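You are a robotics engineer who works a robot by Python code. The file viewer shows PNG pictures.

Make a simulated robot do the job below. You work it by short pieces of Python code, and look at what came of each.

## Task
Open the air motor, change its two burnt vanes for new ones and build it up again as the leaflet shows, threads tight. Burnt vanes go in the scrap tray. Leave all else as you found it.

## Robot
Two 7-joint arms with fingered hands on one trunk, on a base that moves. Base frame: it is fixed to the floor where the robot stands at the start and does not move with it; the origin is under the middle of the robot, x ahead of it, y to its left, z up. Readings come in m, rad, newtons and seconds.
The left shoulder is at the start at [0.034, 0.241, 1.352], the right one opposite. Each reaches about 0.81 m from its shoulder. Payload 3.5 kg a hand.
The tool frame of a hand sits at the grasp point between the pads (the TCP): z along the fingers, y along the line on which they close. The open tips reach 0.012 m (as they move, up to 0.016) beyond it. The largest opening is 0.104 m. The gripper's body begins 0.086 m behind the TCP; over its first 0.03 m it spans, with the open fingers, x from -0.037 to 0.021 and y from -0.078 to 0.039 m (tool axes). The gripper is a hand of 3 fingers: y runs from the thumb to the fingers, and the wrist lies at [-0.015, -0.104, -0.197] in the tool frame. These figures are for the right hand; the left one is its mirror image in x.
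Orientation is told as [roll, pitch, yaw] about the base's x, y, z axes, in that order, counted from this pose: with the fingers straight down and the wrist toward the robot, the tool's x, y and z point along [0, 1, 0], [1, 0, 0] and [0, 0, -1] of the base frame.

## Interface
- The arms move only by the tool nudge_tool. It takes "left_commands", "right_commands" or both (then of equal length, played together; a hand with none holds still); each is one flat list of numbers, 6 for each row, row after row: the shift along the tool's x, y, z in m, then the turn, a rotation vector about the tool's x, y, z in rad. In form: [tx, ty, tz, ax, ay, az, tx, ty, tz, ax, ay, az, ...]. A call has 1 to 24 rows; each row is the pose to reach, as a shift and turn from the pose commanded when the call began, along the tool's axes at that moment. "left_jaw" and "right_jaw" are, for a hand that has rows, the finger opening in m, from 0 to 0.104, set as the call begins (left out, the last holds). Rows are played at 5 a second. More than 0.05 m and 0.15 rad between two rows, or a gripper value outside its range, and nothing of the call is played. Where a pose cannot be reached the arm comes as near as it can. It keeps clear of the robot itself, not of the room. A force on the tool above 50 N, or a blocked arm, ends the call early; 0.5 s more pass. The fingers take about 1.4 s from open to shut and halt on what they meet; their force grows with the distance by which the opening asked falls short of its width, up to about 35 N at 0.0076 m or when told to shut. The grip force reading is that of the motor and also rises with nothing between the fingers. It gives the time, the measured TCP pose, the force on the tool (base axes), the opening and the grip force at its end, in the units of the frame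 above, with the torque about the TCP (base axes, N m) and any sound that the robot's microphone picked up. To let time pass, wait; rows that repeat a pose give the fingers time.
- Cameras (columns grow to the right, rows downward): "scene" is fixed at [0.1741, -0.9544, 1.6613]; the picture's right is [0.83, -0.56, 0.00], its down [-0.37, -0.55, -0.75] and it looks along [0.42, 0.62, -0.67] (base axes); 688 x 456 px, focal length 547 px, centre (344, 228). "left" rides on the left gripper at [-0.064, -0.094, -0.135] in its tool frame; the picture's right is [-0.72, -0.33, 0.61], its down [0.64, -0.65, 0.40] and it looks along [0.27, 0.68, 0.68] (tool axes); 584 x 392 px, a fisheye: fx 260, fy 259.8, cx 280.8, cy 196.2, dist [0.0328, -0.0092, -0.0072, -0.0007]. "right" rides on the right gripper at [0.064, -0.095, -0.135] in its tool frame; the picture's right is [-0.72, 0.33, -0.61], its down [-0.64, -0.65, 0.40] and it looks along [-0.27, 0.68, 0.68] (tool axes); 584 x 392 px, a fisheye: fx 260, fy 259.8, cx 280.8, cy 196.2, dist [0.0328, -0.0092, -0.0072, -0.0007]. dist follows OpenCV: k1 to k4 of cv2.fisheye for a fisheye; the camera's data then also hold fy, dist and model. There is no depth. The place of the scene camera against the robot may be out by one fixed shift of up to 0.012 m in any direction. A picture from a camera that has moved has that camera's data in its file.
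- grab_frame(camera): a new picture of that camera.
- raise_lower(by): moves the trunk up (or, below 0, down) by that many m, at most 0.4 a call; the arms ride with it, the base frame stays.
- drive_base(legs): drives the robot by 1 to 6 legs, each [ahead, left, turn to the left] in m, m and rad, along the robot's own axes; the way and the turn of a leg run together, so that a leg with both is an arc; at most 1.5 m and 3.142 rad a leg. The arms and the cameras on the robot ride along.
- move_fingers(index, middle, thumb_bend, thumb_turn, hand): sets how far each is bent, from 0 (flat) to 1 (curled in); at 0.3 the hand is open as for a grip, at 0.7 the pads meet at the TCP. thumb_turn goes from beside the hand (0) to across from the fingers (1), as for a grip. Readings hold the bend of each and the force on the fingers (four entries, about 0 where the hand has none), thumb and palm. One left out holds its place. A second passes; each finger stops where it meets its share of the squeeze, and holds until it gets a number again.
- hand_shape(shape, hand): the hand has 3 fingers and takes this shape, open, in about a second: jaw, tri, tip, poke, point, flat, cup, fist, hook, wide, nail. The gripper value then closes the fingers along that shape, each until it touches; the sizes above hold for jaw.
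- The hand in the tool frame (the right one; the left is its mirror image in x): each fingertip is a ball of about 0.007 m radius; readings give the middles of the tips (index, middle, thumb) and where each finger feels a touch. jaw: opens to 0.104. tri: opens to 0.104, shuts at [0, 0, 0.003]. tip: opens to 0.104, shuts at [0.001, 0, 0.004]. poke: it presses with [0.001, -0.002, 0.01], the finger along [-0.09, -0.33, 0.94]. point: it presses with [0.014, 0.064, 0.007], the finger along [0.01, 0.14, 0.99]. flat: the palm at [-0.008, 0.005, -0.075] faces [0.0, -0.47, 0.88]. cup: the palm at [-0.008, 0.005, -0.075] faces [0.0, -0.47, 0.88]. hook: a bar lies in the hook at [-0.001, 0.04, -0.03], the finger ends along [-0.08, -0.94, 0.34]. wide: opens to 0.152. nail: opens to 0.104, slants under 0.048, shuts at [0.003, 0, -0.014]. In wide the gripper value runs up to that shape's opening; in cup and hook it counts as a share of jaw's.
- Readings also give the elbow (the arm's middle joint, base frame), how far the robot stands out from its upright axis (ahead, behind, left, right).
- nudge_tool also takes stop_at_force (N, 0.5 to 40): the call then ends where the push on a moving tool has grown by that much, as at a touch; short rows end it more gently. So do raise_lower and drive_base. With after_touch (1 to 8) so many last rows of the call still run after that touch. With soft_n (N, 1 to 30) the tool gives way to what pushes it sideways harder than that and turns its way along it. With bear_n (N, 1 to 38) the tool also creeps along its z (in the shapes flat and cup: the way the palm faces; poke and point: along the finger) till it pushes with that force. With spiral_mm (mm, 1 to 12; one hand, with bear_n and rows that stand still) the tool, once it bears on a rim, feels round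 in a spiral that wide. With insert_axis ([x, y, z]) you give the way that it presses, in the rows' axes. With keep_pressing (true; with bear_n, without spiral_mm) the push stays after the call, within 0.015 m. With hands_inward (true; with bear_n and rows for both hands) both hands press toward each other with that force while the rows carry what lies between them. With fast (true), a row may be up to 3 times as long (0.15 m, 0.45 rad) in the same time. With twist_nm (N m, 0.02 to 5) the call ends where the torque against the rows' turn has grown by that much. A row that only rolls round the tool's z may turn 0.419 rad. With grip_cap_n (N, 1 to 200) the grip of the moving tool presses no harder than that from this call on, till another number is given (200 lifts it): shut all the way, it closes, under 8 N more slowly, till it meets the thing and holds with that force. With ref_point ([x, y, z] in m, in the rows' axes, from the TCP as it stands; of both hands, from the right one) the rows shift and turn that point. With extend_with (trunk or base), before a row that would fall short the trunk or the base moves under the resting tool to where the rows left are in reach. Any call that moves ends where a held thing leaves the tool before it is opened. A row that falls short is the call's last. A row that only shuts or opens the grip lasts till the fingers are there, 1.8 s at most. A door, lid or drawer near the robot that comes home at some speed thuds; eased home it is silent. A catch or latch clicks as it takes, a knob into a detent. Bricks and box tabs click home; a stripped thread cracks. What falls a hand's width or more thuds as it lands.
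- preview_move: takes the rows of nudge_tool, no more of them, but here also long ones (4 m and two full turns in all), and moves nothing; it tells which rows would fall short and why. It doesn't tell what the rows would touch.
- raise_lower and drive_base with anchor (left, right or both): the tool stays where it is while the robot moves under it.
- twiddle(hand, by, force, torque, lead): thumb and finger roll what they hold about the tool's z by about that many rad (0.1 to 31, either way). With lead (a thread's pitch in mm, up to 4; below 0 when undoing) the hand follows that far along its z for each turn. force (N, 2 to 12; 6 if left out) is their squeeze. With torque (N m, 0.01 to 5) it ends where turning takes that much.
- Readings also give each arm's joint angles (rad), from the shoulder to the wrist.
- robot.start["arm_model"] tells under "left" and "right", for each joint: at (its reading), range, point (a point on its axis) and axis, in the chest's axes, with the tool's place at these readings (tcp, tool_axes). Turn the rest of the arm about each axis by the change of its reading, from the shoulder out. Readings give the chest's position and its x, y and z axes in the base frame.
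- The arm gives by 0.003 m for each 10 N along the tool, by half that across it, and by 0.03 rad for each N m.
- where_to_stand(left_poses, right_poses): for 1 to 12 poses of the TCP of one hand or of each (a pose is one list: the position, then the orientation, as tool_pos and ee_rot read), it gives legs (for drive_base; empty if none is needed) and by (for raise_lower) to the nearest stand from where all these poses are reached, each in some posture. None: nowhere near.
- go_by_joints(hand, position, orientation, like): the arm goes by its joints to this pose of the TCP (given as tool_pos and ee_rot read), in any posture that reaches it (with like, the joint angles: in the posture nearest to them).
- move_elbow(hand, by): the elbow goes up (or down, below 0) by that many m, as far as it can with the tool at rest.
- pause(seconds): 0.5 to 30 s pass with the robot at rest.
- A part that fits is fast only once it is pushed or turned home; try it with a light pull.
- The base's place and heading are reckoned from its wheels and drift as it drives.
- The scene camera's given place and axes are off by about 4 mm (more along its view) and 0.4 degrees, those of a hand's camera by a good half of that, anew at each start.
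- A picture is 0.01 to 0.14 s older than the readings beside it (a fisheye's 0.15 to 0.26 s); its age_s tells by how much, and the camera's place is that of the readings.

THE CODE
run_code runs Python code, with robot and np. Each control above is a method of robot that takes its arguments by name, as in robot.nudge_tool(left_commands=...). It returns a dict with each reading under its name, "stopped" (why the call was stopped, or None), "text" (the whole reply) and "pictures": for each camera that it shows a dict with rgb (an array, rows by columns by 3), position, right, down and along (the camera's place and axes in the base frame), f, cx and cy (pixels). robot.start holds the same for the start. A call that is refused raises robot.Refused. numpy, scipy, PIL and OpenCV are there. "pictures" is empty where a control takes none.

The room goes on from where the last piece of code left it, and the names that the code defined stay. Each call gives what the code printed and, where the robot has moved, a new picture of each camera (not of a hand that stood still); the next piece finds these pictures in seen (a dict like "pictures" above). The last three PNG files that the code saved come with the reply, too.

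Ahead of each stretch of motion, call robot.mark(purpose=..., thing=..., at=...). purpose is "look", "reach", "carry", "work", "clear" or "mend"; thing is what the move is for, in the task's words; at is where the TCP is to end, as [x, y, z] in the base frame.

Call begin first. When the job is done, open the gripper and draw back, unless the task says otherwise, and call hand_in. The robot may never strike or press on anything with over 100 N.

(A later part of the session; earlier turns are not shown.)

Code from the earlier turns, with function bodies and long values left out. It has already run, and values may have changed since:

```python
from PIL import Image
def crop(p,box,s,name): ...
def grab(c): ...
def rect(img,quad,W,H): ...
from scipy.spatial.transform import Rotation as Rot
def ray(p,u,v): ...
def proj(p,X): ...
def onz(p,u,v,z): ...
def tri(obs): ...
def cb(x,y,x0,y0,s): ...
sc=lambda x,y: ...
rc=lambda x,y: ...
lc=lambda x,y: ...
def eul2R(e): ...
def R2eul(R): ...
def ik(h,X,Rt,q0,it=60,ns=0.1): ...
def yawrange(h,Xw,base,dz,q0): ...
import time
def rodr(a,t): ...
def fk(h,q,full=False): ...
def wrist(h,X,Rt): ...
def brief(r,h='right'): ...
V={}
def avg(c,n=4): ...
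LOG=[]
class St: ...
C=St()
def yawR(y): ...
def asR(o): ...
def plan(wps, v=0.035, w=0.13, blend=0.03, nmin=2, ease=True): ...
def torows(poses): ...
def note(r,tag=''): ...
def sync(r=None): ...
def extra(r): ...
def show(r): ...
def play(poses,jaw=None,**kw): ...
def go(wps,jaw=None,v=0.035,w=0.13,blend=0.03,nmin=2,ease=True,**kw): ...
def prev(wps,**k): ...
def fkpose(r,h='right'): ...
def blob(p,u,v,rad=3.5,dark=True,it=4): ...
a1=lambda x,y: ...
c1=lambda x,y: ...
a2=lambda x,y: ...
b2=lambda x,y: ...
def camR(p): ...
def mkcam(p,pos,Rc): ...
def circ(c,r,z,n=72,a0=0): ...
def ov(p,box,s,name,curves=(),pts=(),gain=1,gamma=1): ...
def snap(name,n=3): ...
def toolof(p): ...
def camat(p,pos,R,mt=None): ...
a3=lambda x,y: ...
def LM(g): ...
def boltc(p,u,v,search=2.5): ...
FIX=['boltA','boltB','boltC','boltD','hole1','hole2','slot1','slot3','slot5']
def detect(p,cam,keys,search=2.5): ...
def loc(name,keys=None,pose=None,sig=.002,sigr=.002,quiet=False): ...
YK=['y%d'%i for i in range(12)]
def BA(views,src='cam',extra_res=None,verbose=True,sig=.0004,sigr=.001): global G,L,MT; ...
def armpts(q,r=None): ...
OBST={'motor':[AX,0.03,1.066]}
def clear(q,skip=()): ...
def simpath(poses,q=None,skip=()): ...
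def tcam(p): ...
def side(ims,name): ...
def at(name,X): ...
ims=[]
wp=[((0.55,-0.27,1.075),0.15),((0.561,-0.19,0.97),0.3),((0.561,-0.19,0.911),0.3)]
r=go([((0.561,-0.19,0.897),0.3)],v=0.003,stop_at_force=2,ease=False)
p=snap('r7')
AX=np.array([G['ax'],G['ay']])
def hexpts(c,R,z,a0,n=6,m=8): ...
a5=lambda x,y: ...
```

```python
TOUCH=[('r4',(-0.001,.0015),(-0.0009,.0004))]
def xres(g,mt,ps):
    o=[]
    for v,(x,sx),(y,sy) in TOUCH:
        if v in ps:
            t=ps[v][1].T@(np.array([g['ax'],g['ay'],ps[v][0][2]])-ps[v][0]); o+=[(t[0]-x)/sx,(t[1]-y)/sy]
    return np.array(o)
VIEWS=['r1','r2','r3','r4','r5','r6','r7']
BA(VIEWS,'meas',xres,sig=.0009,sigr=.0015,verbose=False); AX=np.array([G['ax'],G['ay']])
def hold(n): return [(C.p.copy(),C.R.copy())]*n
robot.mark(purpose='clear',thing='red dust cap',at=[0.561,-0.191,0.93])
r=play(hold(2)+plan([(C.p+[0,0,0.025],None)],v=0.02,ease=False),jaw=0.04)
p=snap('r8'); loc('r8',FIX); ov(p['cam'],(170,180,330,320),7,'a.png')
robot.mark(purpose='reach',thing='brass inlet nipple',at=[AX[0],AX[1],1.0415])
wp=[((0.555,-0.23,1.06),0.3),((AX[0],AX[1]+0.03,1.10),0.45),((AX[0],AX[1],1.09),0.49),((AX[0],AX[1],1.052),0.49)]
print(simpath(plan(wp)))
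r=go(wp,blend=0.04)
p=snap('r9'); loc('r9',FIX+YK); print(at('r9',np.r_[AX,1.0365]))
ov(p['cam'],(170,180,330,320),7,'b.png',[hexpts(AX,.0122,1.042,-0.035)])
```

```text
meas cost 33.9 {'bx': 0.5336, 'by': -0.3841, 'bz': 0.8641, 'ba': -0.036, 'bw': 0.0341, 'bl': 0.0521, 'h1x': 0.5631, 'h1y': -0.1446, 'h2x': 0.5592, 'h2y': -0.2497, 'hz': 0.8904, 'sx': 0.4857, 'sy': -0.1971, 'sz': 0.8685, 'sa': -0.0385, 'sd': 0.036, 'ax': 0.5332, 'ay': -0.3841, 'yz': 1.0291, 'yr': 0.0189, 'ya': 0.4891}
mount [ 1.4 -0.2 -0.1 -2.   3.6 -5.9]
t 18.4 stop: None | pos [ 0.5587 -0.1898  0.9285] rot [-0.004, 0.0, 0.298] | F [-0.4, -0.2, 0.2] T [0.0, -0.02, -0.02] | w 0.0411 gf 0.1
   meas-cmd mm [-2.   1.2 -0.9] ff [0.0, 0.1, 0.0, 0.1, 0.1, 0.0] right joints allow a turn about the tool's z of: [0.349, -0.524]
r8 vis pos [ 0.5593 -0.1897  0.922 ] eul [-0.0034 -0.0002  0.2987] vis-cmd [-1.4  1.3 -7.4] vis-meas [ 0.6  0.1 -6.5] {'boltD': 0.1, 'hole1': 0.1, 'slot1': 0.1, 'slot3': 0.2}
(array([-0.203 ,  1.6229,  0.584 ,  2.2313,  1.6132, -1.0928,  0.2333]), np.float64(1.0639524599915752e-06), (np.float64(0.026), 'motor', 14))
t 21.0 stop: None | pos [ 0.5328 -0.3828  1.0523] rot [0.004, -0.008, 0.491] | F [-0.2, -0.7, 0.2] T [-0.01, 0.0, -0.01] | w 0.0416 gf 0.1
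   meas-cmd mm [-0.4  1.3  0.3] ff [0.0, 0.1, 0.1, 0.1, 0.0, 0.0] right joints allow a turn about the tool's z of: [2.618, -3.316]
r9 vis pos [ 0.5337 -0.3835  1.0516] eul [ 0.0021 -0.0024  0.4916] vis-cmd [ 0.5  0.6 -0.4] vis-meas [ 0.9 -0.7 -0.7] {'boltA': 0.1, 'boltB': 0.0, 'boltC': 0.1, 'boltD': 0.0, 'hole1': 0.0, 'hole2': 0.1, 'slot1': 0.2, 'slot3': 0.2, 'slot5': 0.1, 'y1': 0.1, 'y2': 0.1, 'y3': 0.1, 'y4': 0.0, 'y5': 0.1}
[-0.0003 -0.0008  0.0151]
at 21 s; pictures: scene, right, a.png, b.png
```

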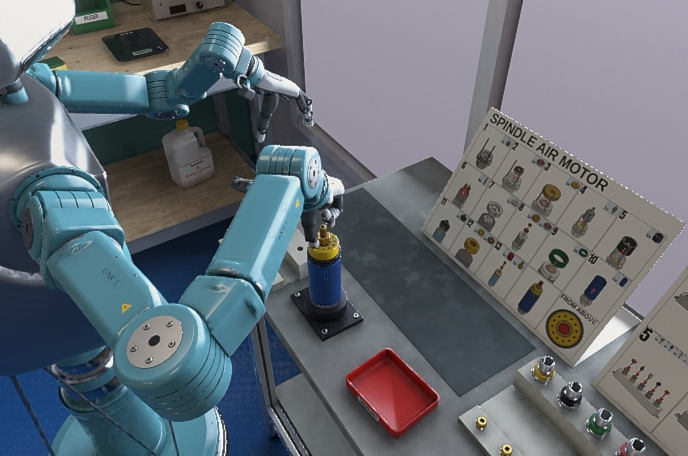

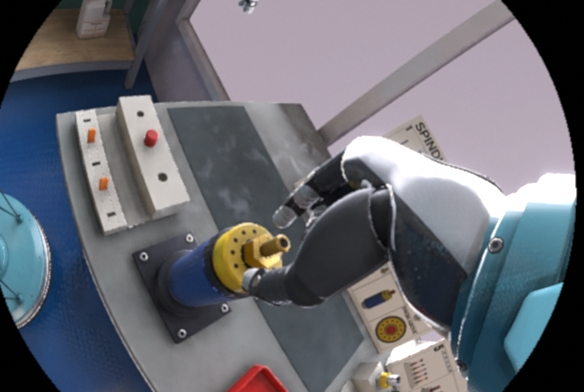

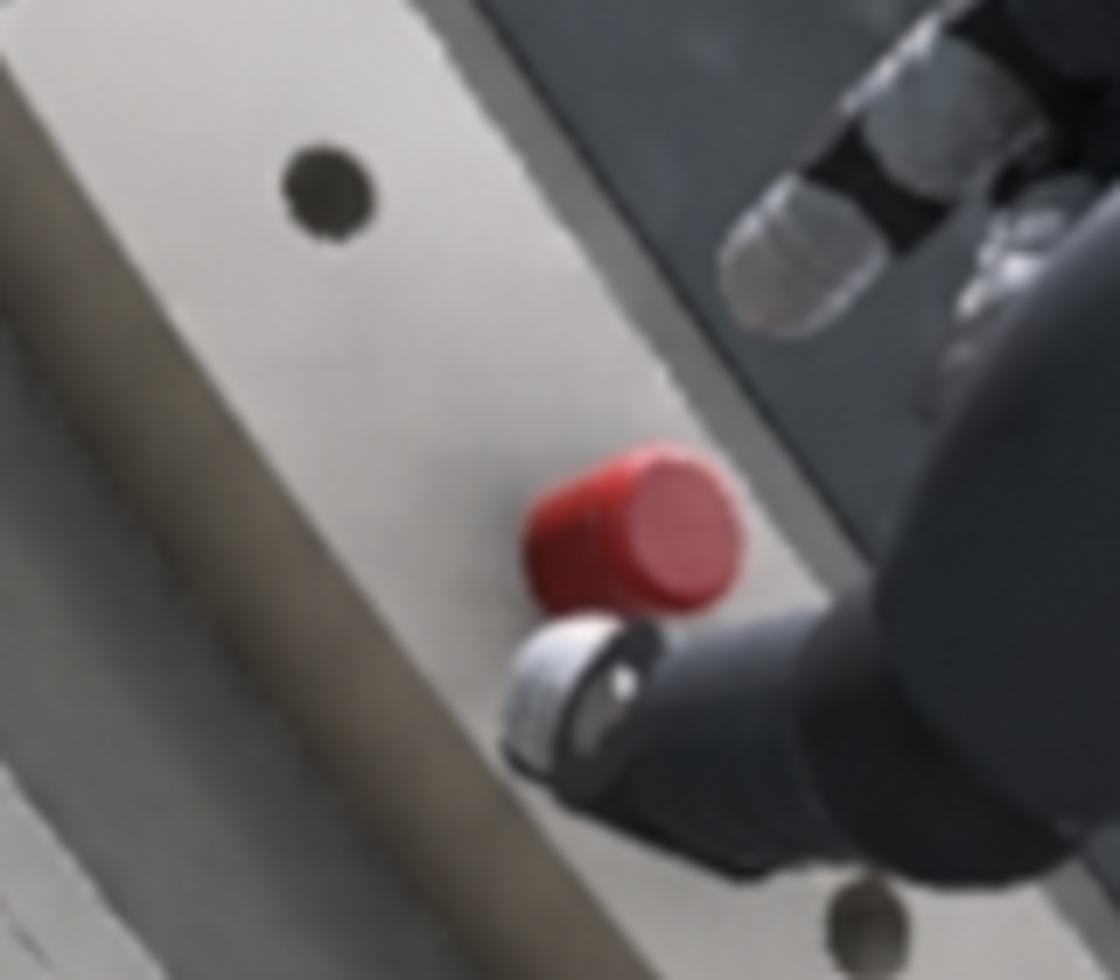

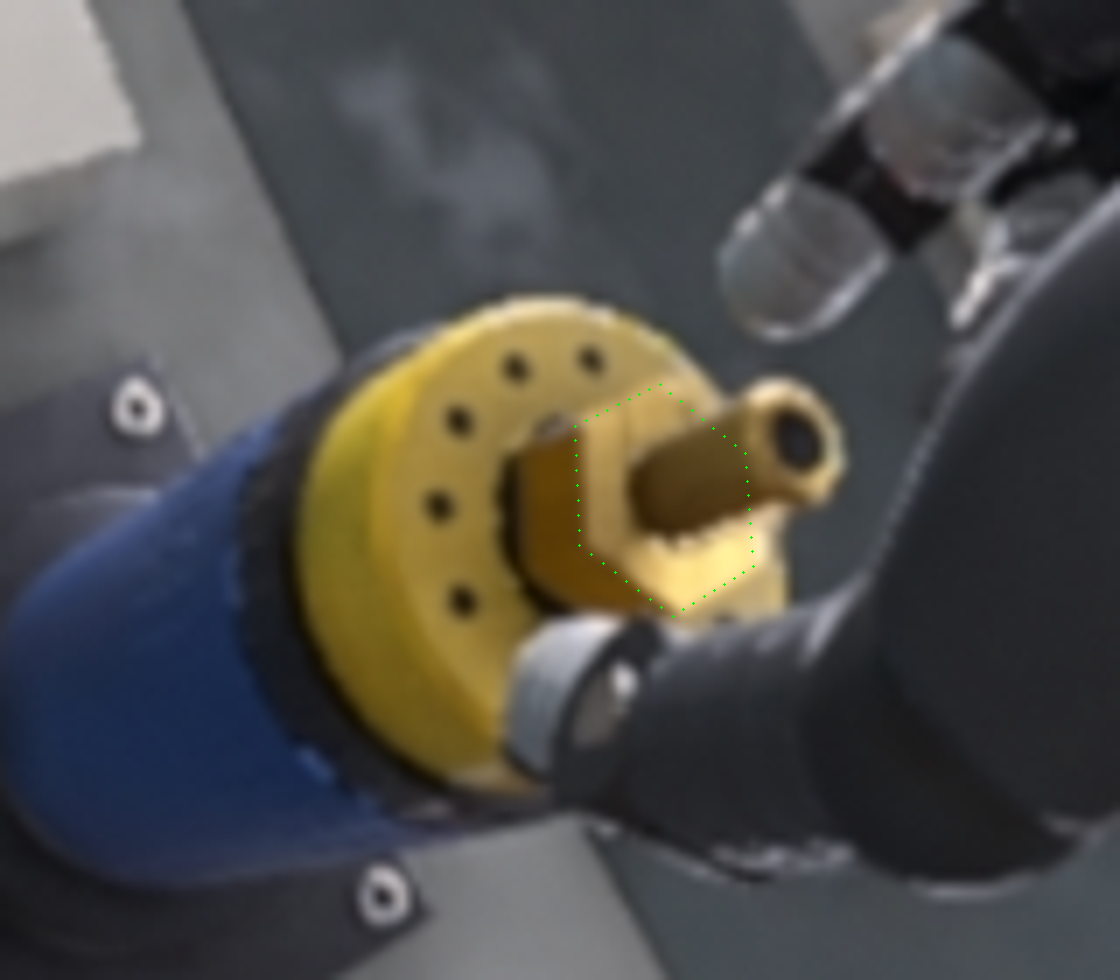

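```python
def snap(name,n=3,wait=0.35):
    time.sleep(wait)
    p=avg('right',n); p['cmd']=(C.p.copy(),C.R.copy()); p['r']={k:v for k,v in C.last.items() if k!='pictures'}; V[name]=p; return p
VIEWS+=['r9']; BA(VIEWS,'meas',xres,sig=.0009,sigr=.0015,verbose=False); AX=np.array([G['ax'],G['ay']])
r=go([((AX[0],AX[1],1.042),0.49)],v=0.01,jaw=0.034)
r=play(hold(1),jaw=0.0,grip_cap_n=25)
print(r['right_fingertips'],r.get('right_touch'))
p=snap('r10'); loc('r10',FIX+YK); print(at('r10',np.r_[AX,1.0365]))
ov(p['cam'],(190,190,330,320),7,'a.png',[hexpts(AX,.0122,1.042,-0.035)])
```

```text
meas cost 42.4 {'bx': 0.5331, 'by': -0.3841, 'bz': 0.8641, 'ba': -0.0377, 'bw': 0.034, 'bl': 0.0521, 'h1x': 0.563, 'h1y': -0.1447, 'h2x': 0.5589, 'h2y': -0.2498, 'hz': 0.8904, 'sx': 0.4855, 'sy': -0.197, 'sz': 0.8688, 'sa': -0.0402, 'sd': 0.036, 'ax': 0.533, 'ay': -0.3843, 'yz': 1.0289, 'yr': 0.0189, 'ya': 0.4879}
mount [ 1.1  0.2 -0.1 -4.4  1.8 -5. ]
t 22.0 stop: None | pos [ 0.5321 -0.3842  1.0409] rot [0.002, -0.006, 0.491] | F [0.3, 0.0, 0.4] T [0.01, 0.03, -0.01] | w 0.0349 gf 0.1
   meas-cmd mm [-0.9  0.1 -1.1] ff [0.1, 0.0, 0.0, 0.1, 0.1, 0.0] right joints allow a turn about the tool's z of: [2.618, -3.316]
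t 23.2 stop: None | pos [ 0.5319 -0.3842  1.0409] rot [0.004, -0.006, 0.491] | F [-0.8, -0.5, 0.8] T [-0.01, 0.0, -0.01] | w 0.0245 gf 10.3
   meas-cmd mm [-1.1  0.1 -1.1] ff [4.6, 0.0, 0.0, 0.0, 5.7, 0.1] right joints allow a turn about the tool's z of: [2.618, -3.316]
[[-0.0002, 0.0158, 0.0034], [-0.0081, -0.0044, -0.0515], [-0.0001, -0.0166, 0.0019]] [[-0.0003, 0.012, 0.0032], None, [0.0001, -0.0116, 0.0034]]
r10 vis pos [ 0.5326 -0.3841  1.0407] eul [ 0.0021 -0.0038  0.4915] vis-cmd [-0.4  0.2 -1.3] vis-meas [ 0.7  0.1 -0.2] {'boltA': 0.2, 'boltB': 0.0, 'boltC': 0.2, 'boltD': 0.1, 'hole1': 0.0, 'hole2': 0.0, 'slot1': 0.1, 'slot3': 0.0, 'slot5': 0.2, 'y1': 0.3, 'y2': 0.2, 'y3': 0.1, 'y4': 0.2, 'y5': 0.1}
[-0.0004  0.0003  0.0042]
at 23 s; pictures: scene, right, a.png
```

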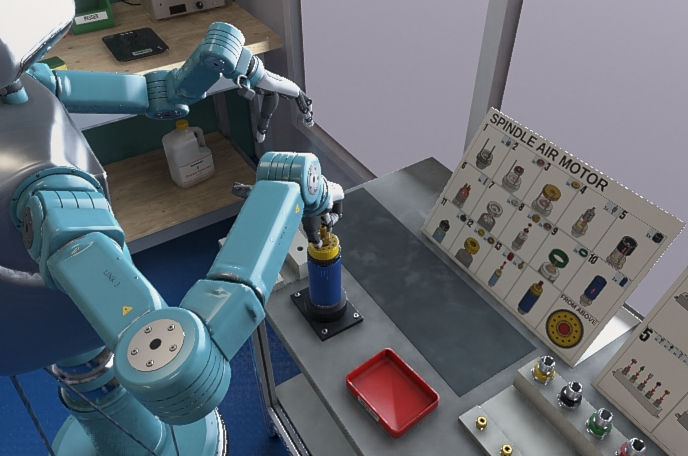

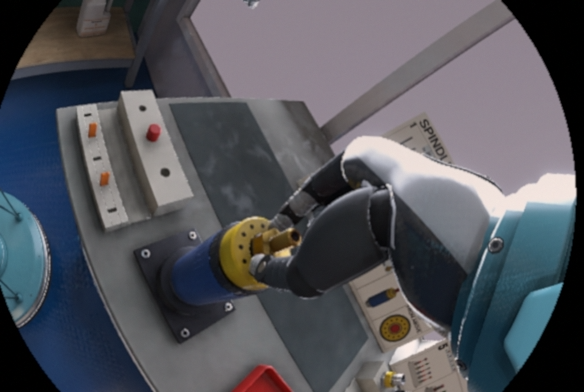

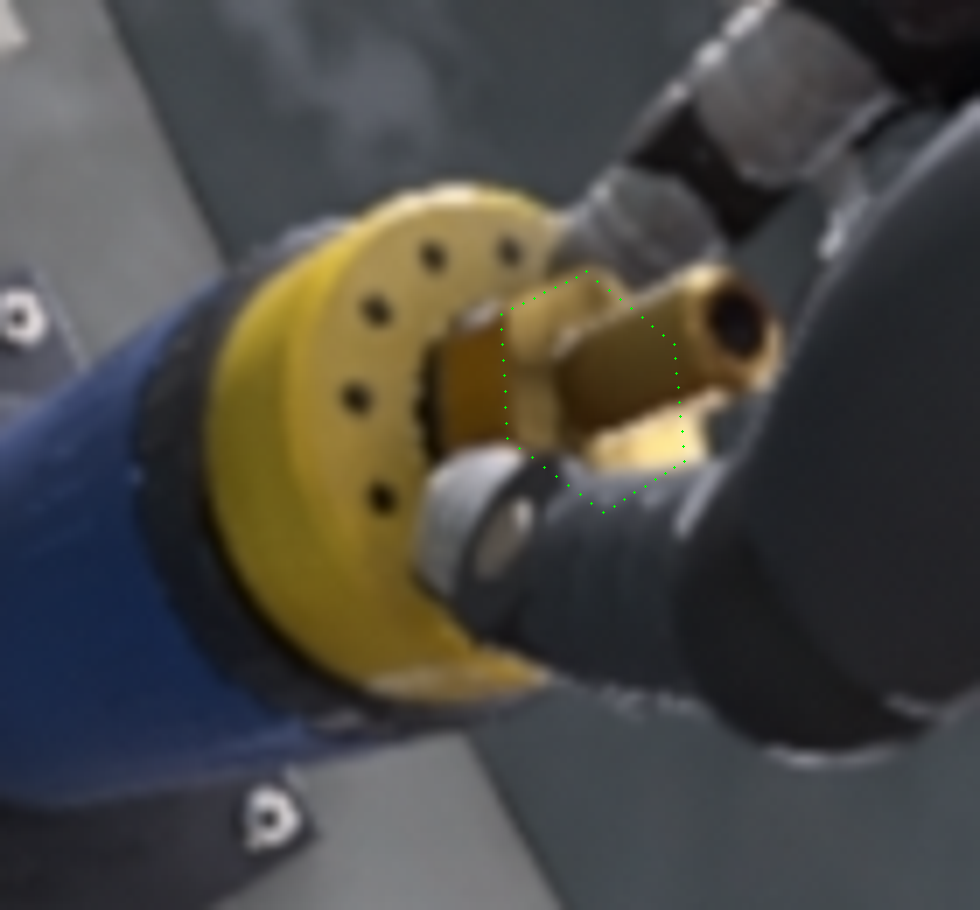

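```python
robot.mark(purpose='work',thing='unscrew the brass inlet nipple',at=[AX[0],AX[1],1.05])
def yaw(): return R2eul(C.R)[2]
def turnposes(dy,step,lead=0.0,c=None,ease=True):
    n=int(np.ceil(abs(dy)/step)); 
    wt=np.ones(n+(2 if ease and step>0.2 else 0))
    if ease and step>0.2: wt[0]=.5;wt[-1]=.4
    u=np.cumsum(wt)/wt.sum()*dy; out=[]
    c=C.p if c is None else np.array([c[0],c[1],C.p[2]])
    for a in u:
        Rz=Rot.from_euler('z',a).as_matrix(); out.append((c+Rz@(C.p-c)+[0,0,lead*a/(2*np.pi)],Rz@C.R))
    return out
r=play(turnposes(0.4,0.04),twist_nm=0.12)
print(r['right_fingertips'],r.get('right_touch'))
p=snap('r11'); loc('r11',FIX+YK); print(at('r11',np.r_[AX,1.0365]))
ov(p['cam'],(190,190,330,320),7,'a.png',[hexpts(AX,.0122,1.042,-0.035)])
```

```text
t 24.9 stop: stopped in row 5 (right hand): the torque grew by the amount asked; the commanded pose is now the measured one | pos [ 0.5334 -0.384   1.041 ] rot [0.001, -0.006, 0.66] | F [-0.7, -0.6, 0.0] T [-0.03, 0.01, -0.07] | w 0.0191 gf 24.3
   meas-cmd mm [0. 0. 0.] ff [18.0, 0.1, 0.1, 0.0, 19.3, 0.0] right joints allow a turn about the tool's z of: [2.793, -3.142] / stopped in row 5 (right hand): the torque grew by the amount asked; the commanded pose is now the measured one
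[[0.0001, 0.0152, 0.0026], [-0.0083, -0.0028, -0.0574], [0.0014, -0.0153, 0.003]] [[0.0015, 0.0125, 0.0029], None, [0.0019, -0.0108, 0.003]]
r11 vis pos [ 0.5335 -0.385   1.041 ] eul [ 0.0015 -0.006   0.6639] vis-cmd [ 0.1 -1.   0. ] vis-meas [ 0.1 -1.   0. ] {'boltA': 0.1, 'boltB': 0.3, 'boltC': 0.1, 'boltD': 0.1, 'hole1': 0.1, 'hole2': 0.2, 'slot1': 0.2, 'slot3': 0.1, 'slot5': 0.2, 'y2': 0.3, 'y3': 0.2, 'y4': 0.1, 'y5': 0.3}
[0.0008 0.0001 0.0045]
at 25 s; pictures: scene, right, a.png
```

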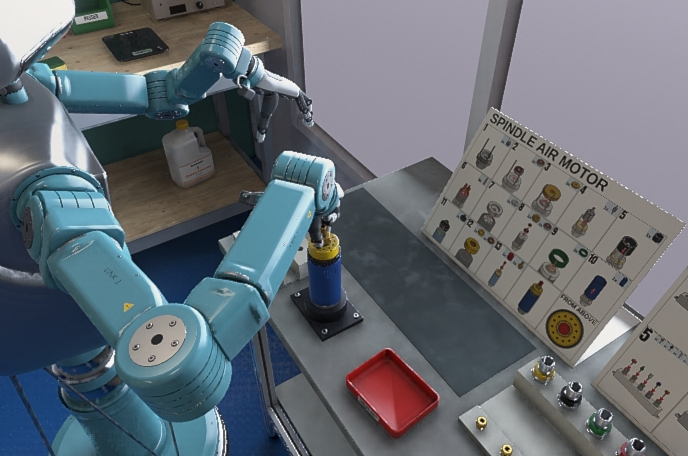

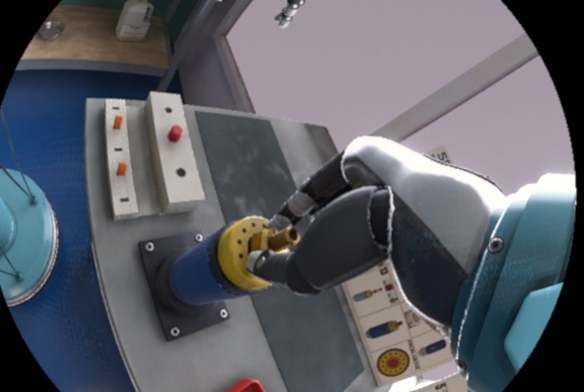

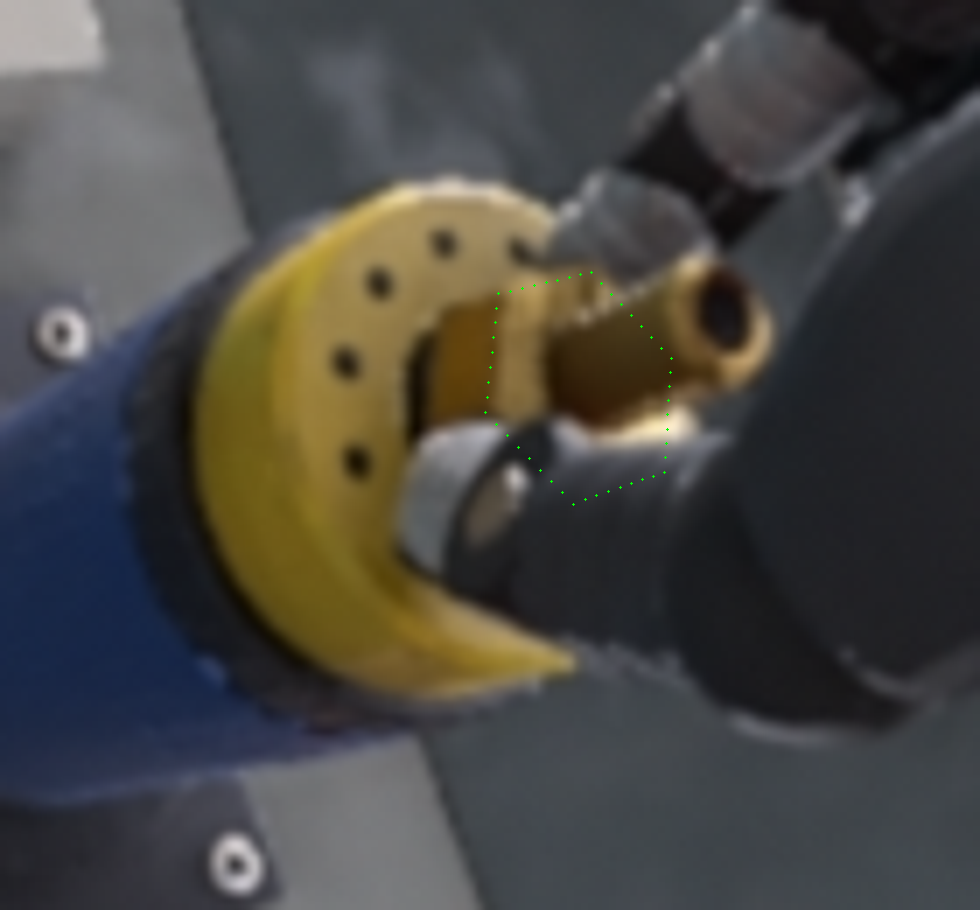

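```python
r=play(turnposes(0.6,0.05),twist_nm=0.15,grip_cap_n=35)
print(r['right_fingertips'],r.get('right_touch'))
p=snap('r12'); loc('r12',FIX+YK); print(at('r12',np.r_[AX,1.0365]))
ov(p['cam'],(190,190,330,320),7,'a.png',[hexpts(AX,.0122,1.042,-0.035)])
```

```text
t 28.6 stop: None | pos [ 0.531  -0.383   1.0406] rot [0.003, -0.006, 1.258] | F [-4.4, 0.2, -0.1] T [0.05, 0.02, 0.01] | w 0.0157 gf 35.2
   meas-cmd mm [-2.4  1.  -0.4] ff [35.3, 0.0, 0.0, 0.1, 34.0, 0.0] right joints allow a turn about the tool's z of: [3.491, -2.443]
[[0.0031, 0.0111, 0.0028], [-0.0083, -0.0031, -0.059], [-0.0097, -0.014, 0.0009]] [[0.0015, 0.0094, 0.0025], None, [-0.0075, -0.0118, 0.001]]
r12 vis pos [ 0.5288 -0.383   1.0404] eul [-0.0128 -0.0133  1.255 ] vis-cmd [-4.6  1.  -0.6] vis-meas [-2.2 -0.  -0.2] {'boltA': 0.1, 'boltB': 0.1, 'boltC': 0.1, 'hole1': 0.2, 'hole2': 0.2, 'slot3': 0.3, 'slot5': 0.1, 'y3': 0.5, 'y4': 0.1, 'y5': 0.0, 'y6': 0.2, 'y7': 0.3}
[-0.0044  0.0001  0.0039]
at 29 s; pictures: scene, right, a.png
```

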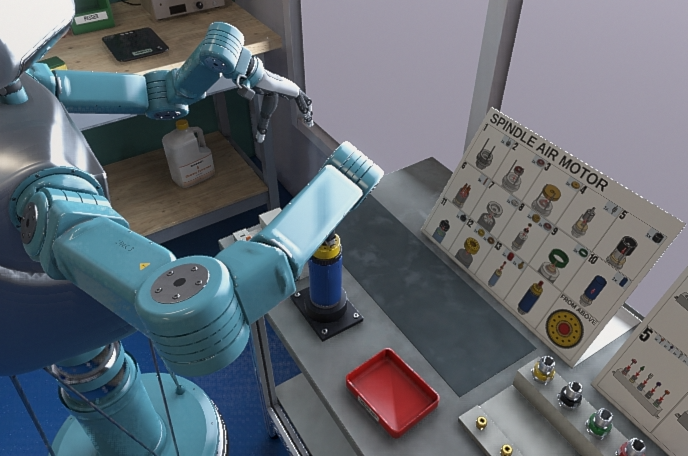

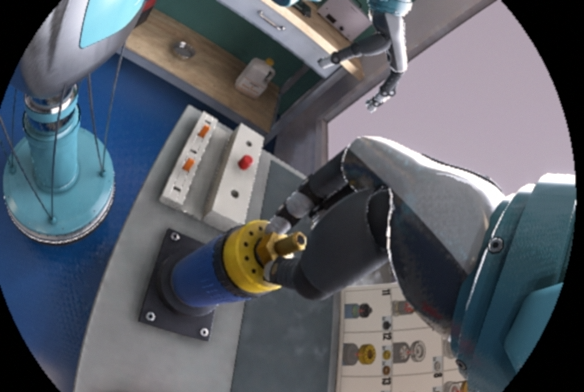

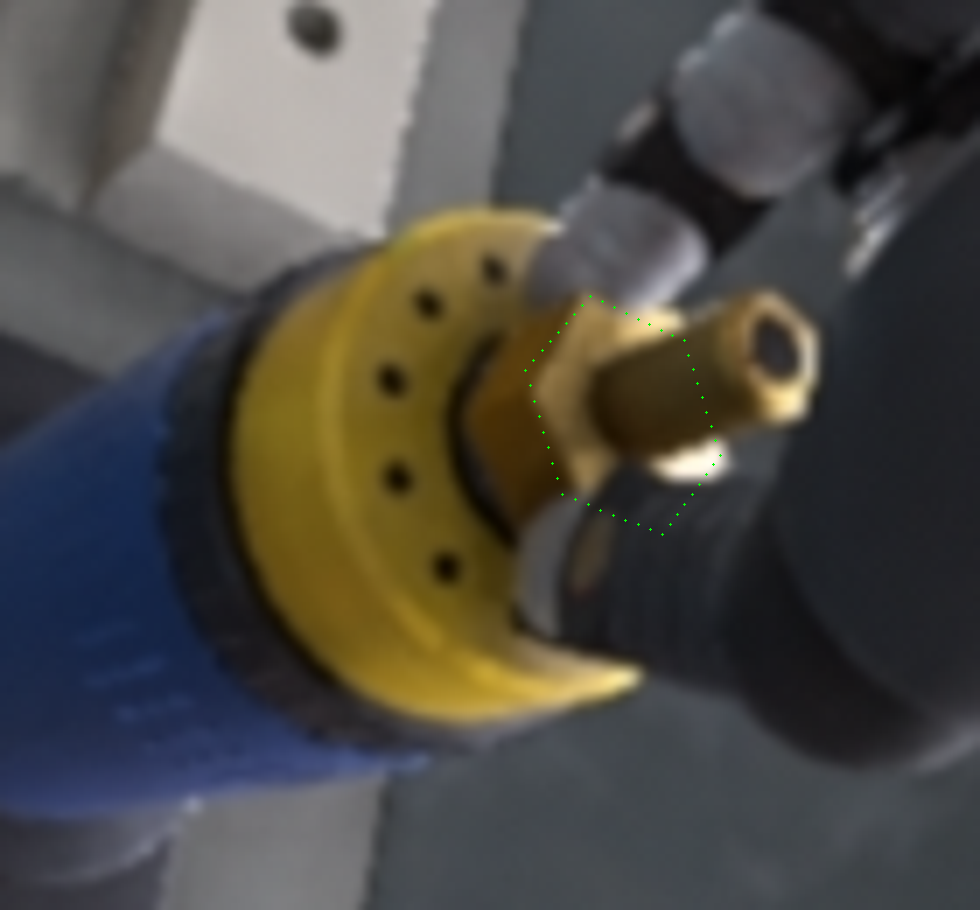

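```python
def tw(**k):
    r=robot.twiddle(hand='right',**k); sync(r); note(r,'tw'); show(r); print(r['right_fingertips'],r.get('right_touch')); return r
r=tw(by=-6.3,lead=-1.5,force=6)
p=snap('r13'); loc('r13',FIX+YK); print(at('r13',np.r_[AX,1.0365]))
ov(p['cam'],(190,190,330,320),7,'a.png',[hexpts(AX,.0122,1.042,-0.035)])
```

```text
t 64.2 stop: None | pos [ 0.5337 -0.3847  1.0436] rot [-0.003, -0.006, 1.286] | F [0.3, -0.1, 0.1] T [-0.01, -0.02, -0.02] | w 0.0285 gf 0.1
   meas-cmd mm [0. 0. 0.] ff [0.0, 0.0, 0.0, 0.1, 0.1, 0.0] fingers rolled: -6.301 / strokes: 4
[[-0.0002, 0.0223, 0.0039], [-0.0096, -0.0036, -0.0465], [0.0007, -0.022, 0.0035]] None
r13 vis pos [ 0.5337 -0.3842  1.0433] eul [-0.0039 -0.006   1.2855] vis-cmd [ 0.   0.5 -0.3] vis-meas [ 0.   0.5 -0.3] {'boltA': 0.0, 'boltB': 0.2, 'boltC': 0.2, 'hole1': 0.0, 'hole2': 0.2, 'slot3': 0.3, 'slot5': 0.1, 'y3': 0.1, 'y4': 0.1, 'y5': 0.0, 'y6': 0.1}
[ 0.0006 -0.0003  0.0068]
at 64 s; pictures: scene, right, a.png
```

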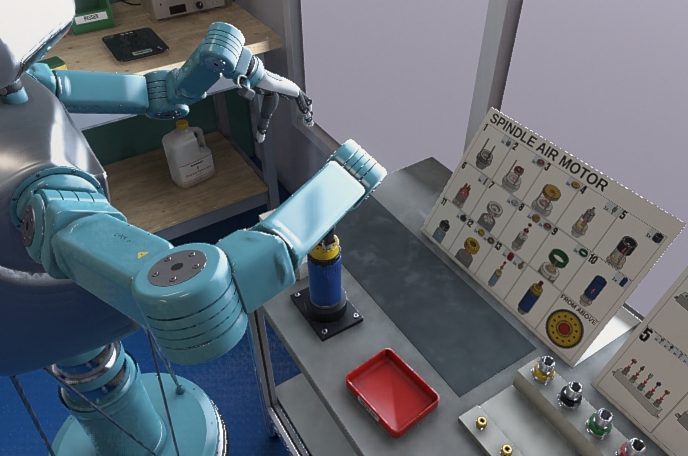

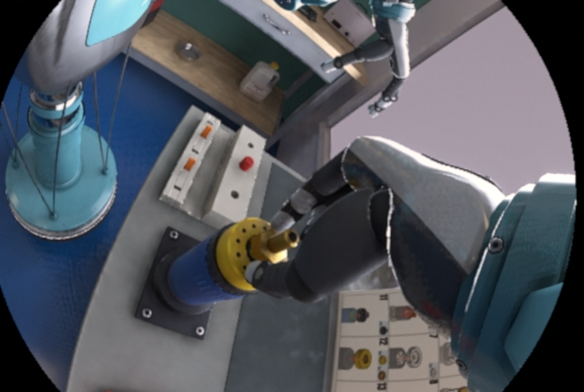

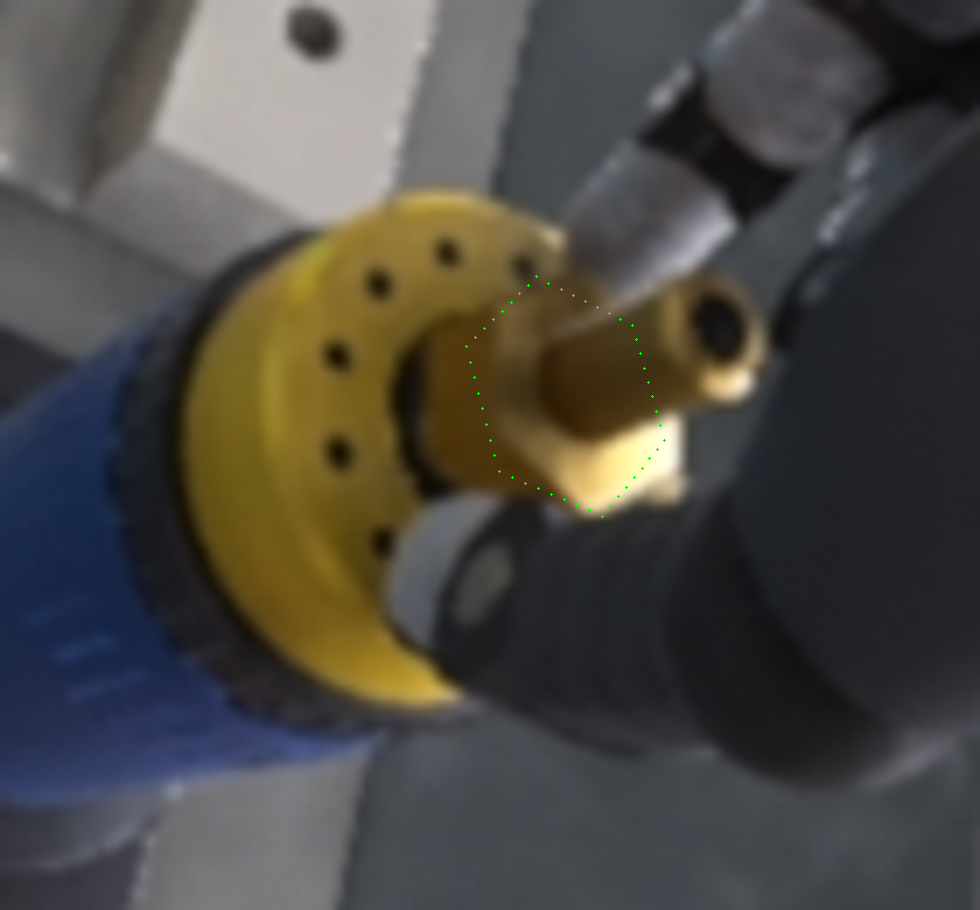

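```python
def onaxis(cam,u,v,c=None):
    c=AX if c is None else c
    o,d=ray(cam,u,v); t=((c-o[:2])@d[:2])/(d[:2]@d[:2]); X=o+t*d
    return X[2],np.cross(np.r_[d[:2]/np.linalg.norm(d[:2]),0],np.r_[X[:2]-c,0])[2]
a10=lambda x,y:cb(x,y,190,190,7)
for v,uv in(('r9',a5(795,440)),('r10',a10(737,318)),('r11',a10(722,310)),('r12',a10(775,348)),('r13',a10(718,325))):
    u=blob(V[v],*uv,6); print(v,np.round(onaxis(V[v]['cam'],*u),4))
```

```text
r9 [1.0623 0.    ]
r10 [1.0632 0.0005]
r11 [1.0634 0.001 ]
r12 [1.062  0.0005]
r13 [1.0642 0.0003]
at 64 s; pictures: none, as the robot has not moved
```

```python
r=tw(by=-25,lead=-1.5,force=6)
p=snap('r14'); loc('r14',FIX+YK); print(at('r14',np.r_[AX,1.0365]))
ov(p['cam'],(190,190,330,320),7,'a.png',[hexpts(AX,.0122,1.042,-0.035)])
```

```text
t 139.5 stop: None | pos [ 0.5331 -0.3846  1.0475] rot [-0.018, 0.006, -2.886] | F [-0.3, 0.1, -0.2] T [-0.02, 0.07, -0.01] | w 0.025 gf 0.0
   meas-cmd mm [0. 0. 0.] ff [0.1, 0.1, 0.1, 0.0, 0.0, 0.1] fingers rolled: -17.802 / strokes: 7
[[0.0003, 0.0194, 0.0038], [-0.0096, -0.0036, -0.0465], [0.0, -0.0212, 0.0031]] None
r14 vis pos [ 0.5319 -0.3838  1.0474] eul [-0.0197  0.006  -2.8876] vis-cmd [-1.2  0.8 -0.1] vis-meas [-1.2  0.8 -0.1] {'boltB': 0.0, 'boltC': 0.1, 'boltD': 0.1, 'hole2': 0.2, 'slot1': 0.0, 'slot3': 0.1, 'slot5': 0.1, 'y6': 0.2, 'y7': 0.2, 'y8': 0.1, 'y9': 0.0, 'y10': 0.2, 'y11': 0.4}
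[ 0.001  -0.0009  0.0109]
at 140 s; pictures: scene, right, a.png
```

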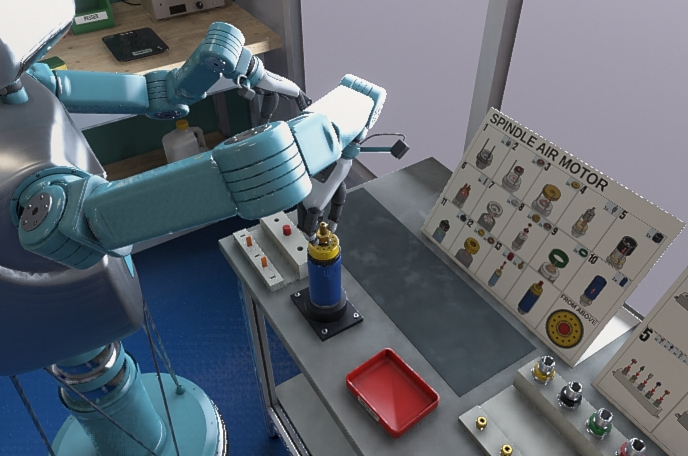

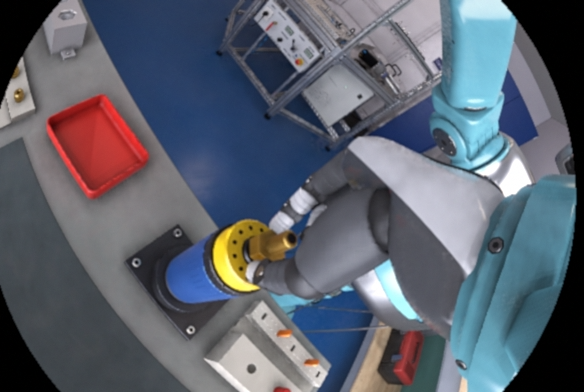

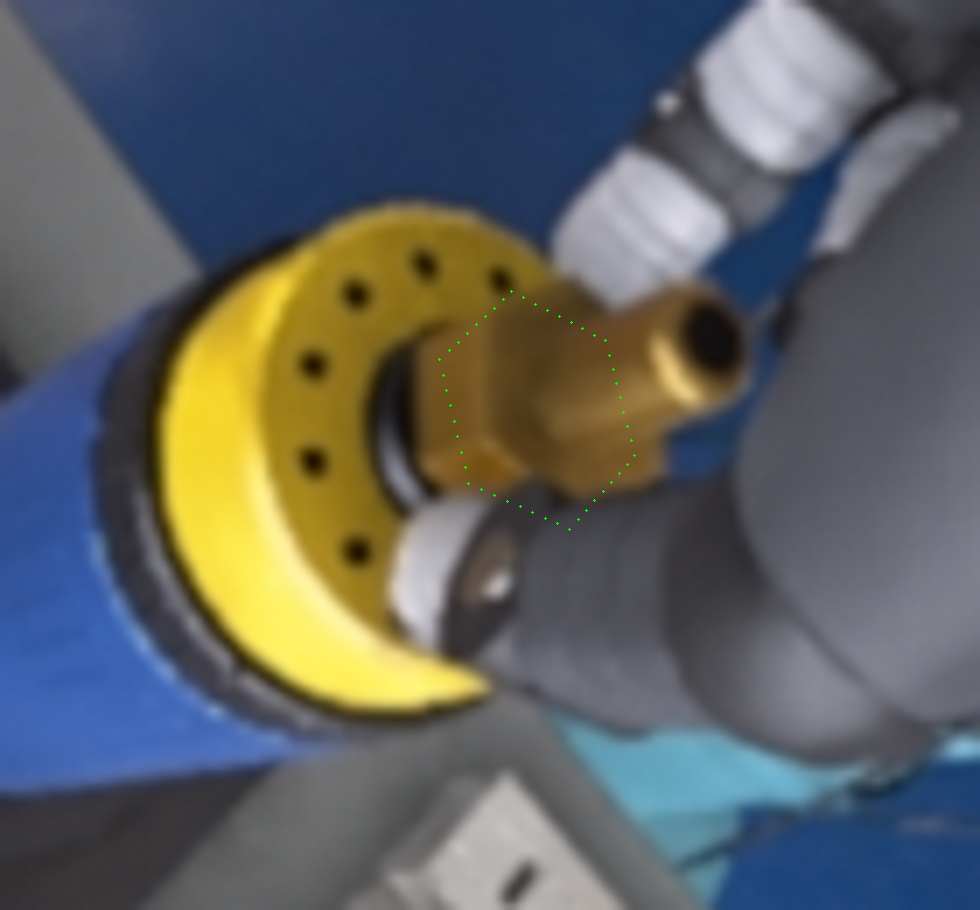

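```python
print(C.last['text'][-900:])
VIEWS+=['r10','r13','r14']; TOUCH.append(('r10',(0,.002),(-0.0001,.0004)))
BA(VIEWS,'meas',xres,sig=.0009,sigr=.0015); AX=np.array([G['ax'],G['ay']])
for v,uv in(('r9',a5(795,440)),('r10',a10(737,318)),('r13',a10(718,325)),('r14',a10(712,340))):
    u=blob(V[v],*uv,6); print(v,np.round(onaxis(V[v]['cam'],*u),4))
for a,b in zip(LOG[-4:],range(9)): print(a[0],a[3]['t'],a[3]['right_joint angles'])
```

```text
52, -2.016, 1.0]
left_elbow: [0.4731, 0.158, 1.0815]
right_tool_pos: [0.5331, -0.3846, 1.0475]
right_ee_rot: [-0.018, 0.006, -2.886]
right_contact_force: [-0.3, 0.1, -0.2]
right_mean force: [0.13, 0.1, -0.28]
right_ft_torque: [-0.02, 0.07, -0.01]
right_grip_width: 0.025
right_grasp_force: 0.0
right_shape: tip
right_bend: [0.6, 0.93, 0.61, 1.0]
right_finger forces: [0.1, 0.1, 0.1, 0.0, 0.0, 0.1]
right_fingertips: [[0.0003, 0.0194, 0.0038], [-0.0096, -0.0036, -0.0465], [0.0, -0.0212, 0.0031]]
right_joint angles: [-0.824, 2.403, 0.888, 1.567, 2.265, -1.934, -2.758]
right_elbow: [0.3927, -0.4875, 1.2983]
trunk travel left (down, up): [-0.275, 0.479]
robot x, y, heading: [0.1145, -0.0638, -0.001]
stands out: [0.604, 0.24, 0.305, 0.505]
chest position: [0.1651, -0.0614, 1.1811]
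chest axes: [[0.989, 0.001, -0.1482], [-0.001, 1.0, 0.0], [0.1482, 0.0001, 0.989]]
fingers rolled: -17.802
strokes: 7
r1 [-0.5  0.4  0.6  0.5 -1.4  0.6] rms 0.11 n 16 worst boltC 0.28
r2 [ 0.1 -0.1  0.2 -0.8  0.3 -0.3] rms 0.08 n 16 worst boltD 0.2
r3 [ 0.8 -1.8  0.1  0.2 -1.3 -0.8] rms 0.07 n 14 worst slot5 0.22
r4 [ 0.7  0.5 -0.2 -0.3 -0.9  0. ] rms 0.09 n 16 worst y7 0.17
r5 [-0.8 -0.1 -0.9  2.  -0.4 -0.2] rms 0.08 n 17 worst y8 0.2
r6 [-0.5  1.   2.8  0.2  0.3  0.8] rms 0.04 n 5 worst slot3 0.09
r7 [ 0.2  0.2 -0.4  0.7 -0.1  0.1] rms 0.05 n 5 worst hole1 0.1
r9 [ 0.5 -0.7 -0.5 -2.3  3.   0.7] rms 0.07 n 14 worst slot3 0.21
r10 [ 0.6  0.  -0.2 -2.1  1.   0.8] rms 0.11 n 14 worst y1 0.39
r13 [-0.3  0.2 -0.2 -0.2 -0.3 -0.4] rms 0.13 n 11 worst slot3 0.33
r14 [-0.9 -0.  -0.   0.5  0.8 -1.5] rms 0.12 n 13 worst y11 0.35
meas cost 68.6 {'bx': 0.5332, 'by': -0.3846, 'bz': 0.8642, 'ba': -0.0383, 'bw': 0.034, 'bl': 0.0521, 'h1x': 0.5631, 'h1y': -0.1452, 'h2x': 0.559, 'h2y': -0.2502, 'hz': 0.8905, 'sx': 0.4857, 'sy': -0.1975, 'sz': 0.8688, 'sa': -0.0399, 'sd': 0.036, 'ax': 0.5332, 'ay': -0.3847, 'yz': 1.029, 'yr': 0.0189, 'ya': 0.4895}
mount [ 0.9  0.2 -0.2 -4.9  2.4 -5.4]
r9 [1.0624 0.    ]
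r10 [1.0632 0.0005]
r13 [1.0643 0.0003]
r14 [1.068  0.0001]
 24.9 [-0.305, 1.62, 0.646, 2.168, 1.738, -1.054, -0.031]
 28.6 [-0.457, 1.806, 0.667, 1.906, 2.269, -1.115, -0.906]
tw 64.2 [-0.361, 1.854, 0.539, 1.888, 2.337, -1.093, -0.983]
tw 139.5 [-0.824, 2.403, 0.888, 1.567, 2.265, -1.934, -2.758]
at 140 s; pictures: none, as the robot has not moved
```

```python
r=tw(by=-15,lead=-1.35,force=6)
p=snap('r15'); loc('r15',FIX+YK); print(at('r15',np.r_[AX,1.0365]))
ov(p['cam'],(190,190,330,320),7,'a.png',[hexpts(AX,.0122,1.042,-0.035)])
```

```text
t 156.7 stop: it has come off its thread and is still held | pos [ 0.5329 -0.3865  1.0533] rot [-0.018, 0.003, -2.887] | F [-0.6, 0.5, -1.1] T [-0.02, 0.0, -0.01] | w 0.0159 gf 6.2
   meas-cmd mm [0. 0. 0.] ff [6.4, 0.0, 0.0, 0.0, 6.3, 0.0] fingers rolled: -3.142 / strokes: 2 / stopped: it has come off its thread and is still held
[[0.0001, 0.0144, 0.0034], [-0.0091, -0.0028, -0.0588], [0.0002, -0.0171, 0.0034]] [[-0.0002, 0.0109, 0.0045], None, [0.0, -0.0105, 0.0029]]
r15 vis pos [ 0.5326 -0.3852  1.0529] eul [-0.0167  0.0042 -2.8865] vis-cmd [-0.3  1.3 -0.4] vis-meas [-0.3  1.3 -0.4] {'boltB': 0.2, 'boltC': 0.1, 'boltD': 0.1, 'hole2': 0.1, 'slot1': 0.2, 'slot3': 0.1, 'slot5': 0.1, 'y0': 0.2, 'y6': 0.2, 'y7': 0.2, 'y8': 0.2, 'y9': 0.0, 'y10': 0.1, 'y11': 0.2}
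[-0.     -0.0006  0.0164]
at 157 s; pictures: scene, right, a.png
```

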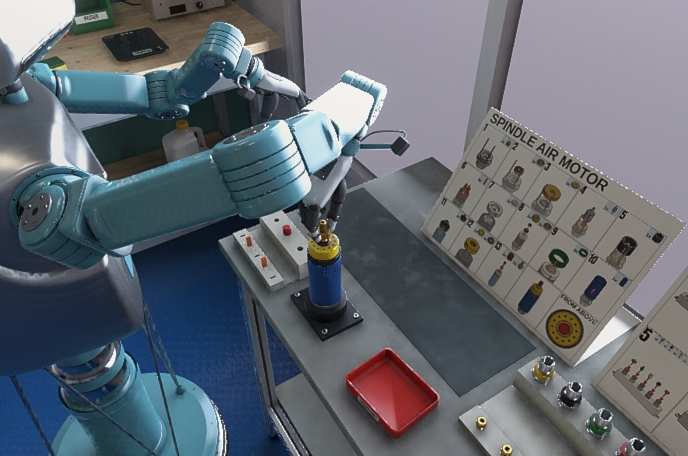

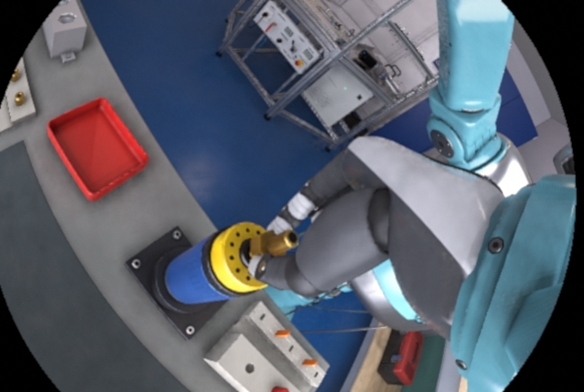

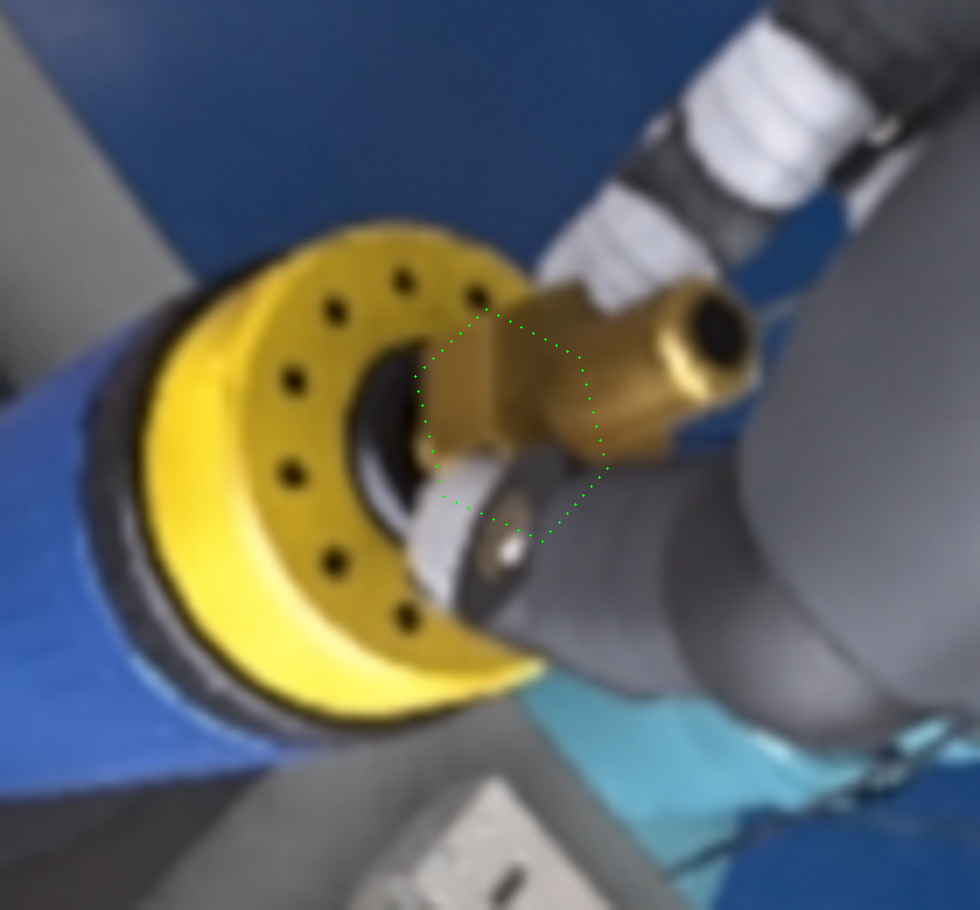

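```python
u=blob(V['r15'],*a10(718,335),6); zt=onaxis(V['r15']['cam'],*u); print('barb top',zt, at('r15',np.r_[AX,zt[0]]))
robot.mark(purpose='carry',thing='brass inlet nipple to the hole in the parts rack',at=[0.559,-0.250,0.905])
r=go([(C.p+[0,0,0.022],None)],v=0.008,stop_at_force=5,grip_cap_n=10)
p=snap('r16'); loc('r16',FIX+YK)
im1=ov(p['cam'],(190,190,330,320),6,None); s=avg('scene'); im2=ov(s,(295,195,355,260),12,None); side([im1,im2],'a.png')
h2=L['hole2']
wp=[((0.545,-0.345,1.085),2.0),((h2[0],h2[1]-0.02,1.03),0.9),((h2[0],h2[1],0.97),0.5),((h2[0],h2[1],0.925),0.5)]
OBST['motor'][2]=1.031
print(simpath(plan(wp))); prev(wp)
```

```text
barb top (np.float64(1.0738885655131623), np.float64(0.0007539413559460781)) [-0.0007 -0.0007 -0.0209]
t 158.3 stop: None | pos [ 0.5331 -0.385   1.0769] rot [-0.018, 0.004, -2.887] | F [-1.0, -0.5, -0.2] T [-0.03, -0.03, 0.03] | w 0.0148 gf 10.0
   meas-cmd mm [0.2 1.5 1.6] ff [10.6, 0.0, 0.0, 0.0, 10.6, 0.0] right joints allow a turn about the tool's z of: [5.585, -0.349]
r16 vis pos [ 0.532  -0.3857  1.0748] eul [-0.0168  0.0047 -2.8867] vis-cmd [-0.9  0.8 -0.5] vis-meas [-1.1 -0.7 -2.1] {'boltB': 0.0, 'boltC': 0.2, 'boltD': 0.3, 'hole2': 0.1, 'slot1': 0.4, 'slot3': 0.1, 'slot5': 0.1, 'y0': 0.1, 'y1': 0.2, 'y2': 0.2, 'y6': 0.3, 'y7': 0.3, 'y8': 0.2, 'y9': 0.1, 'y10': 0.1, 'y11': 0.1}
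(array([-0.8169,  2.2707,  0.6189,  2.2807,  0.8109, -0.6123,  1.2832]), np.float64(0.00015757821398725263), (np.float64(0.036), 'motor', 8))
26 rows: right hand would fall short: row 21 (row 21: joint 2 at its end (1 is at the shoulder); short by 0.018 m and 0.105 rad; another posture of the arm reaches the last pose; with extend_with the robot looks for a place from which the rows are in reach)
right fingertips at the last pose, as now bent (base frame): [[0.572, -0.242, 0.922], [0.561, -0.258, 0.985], [0.545, -0.257, 0.923]]
at 158 s; pictures: scene, right, a.png
```

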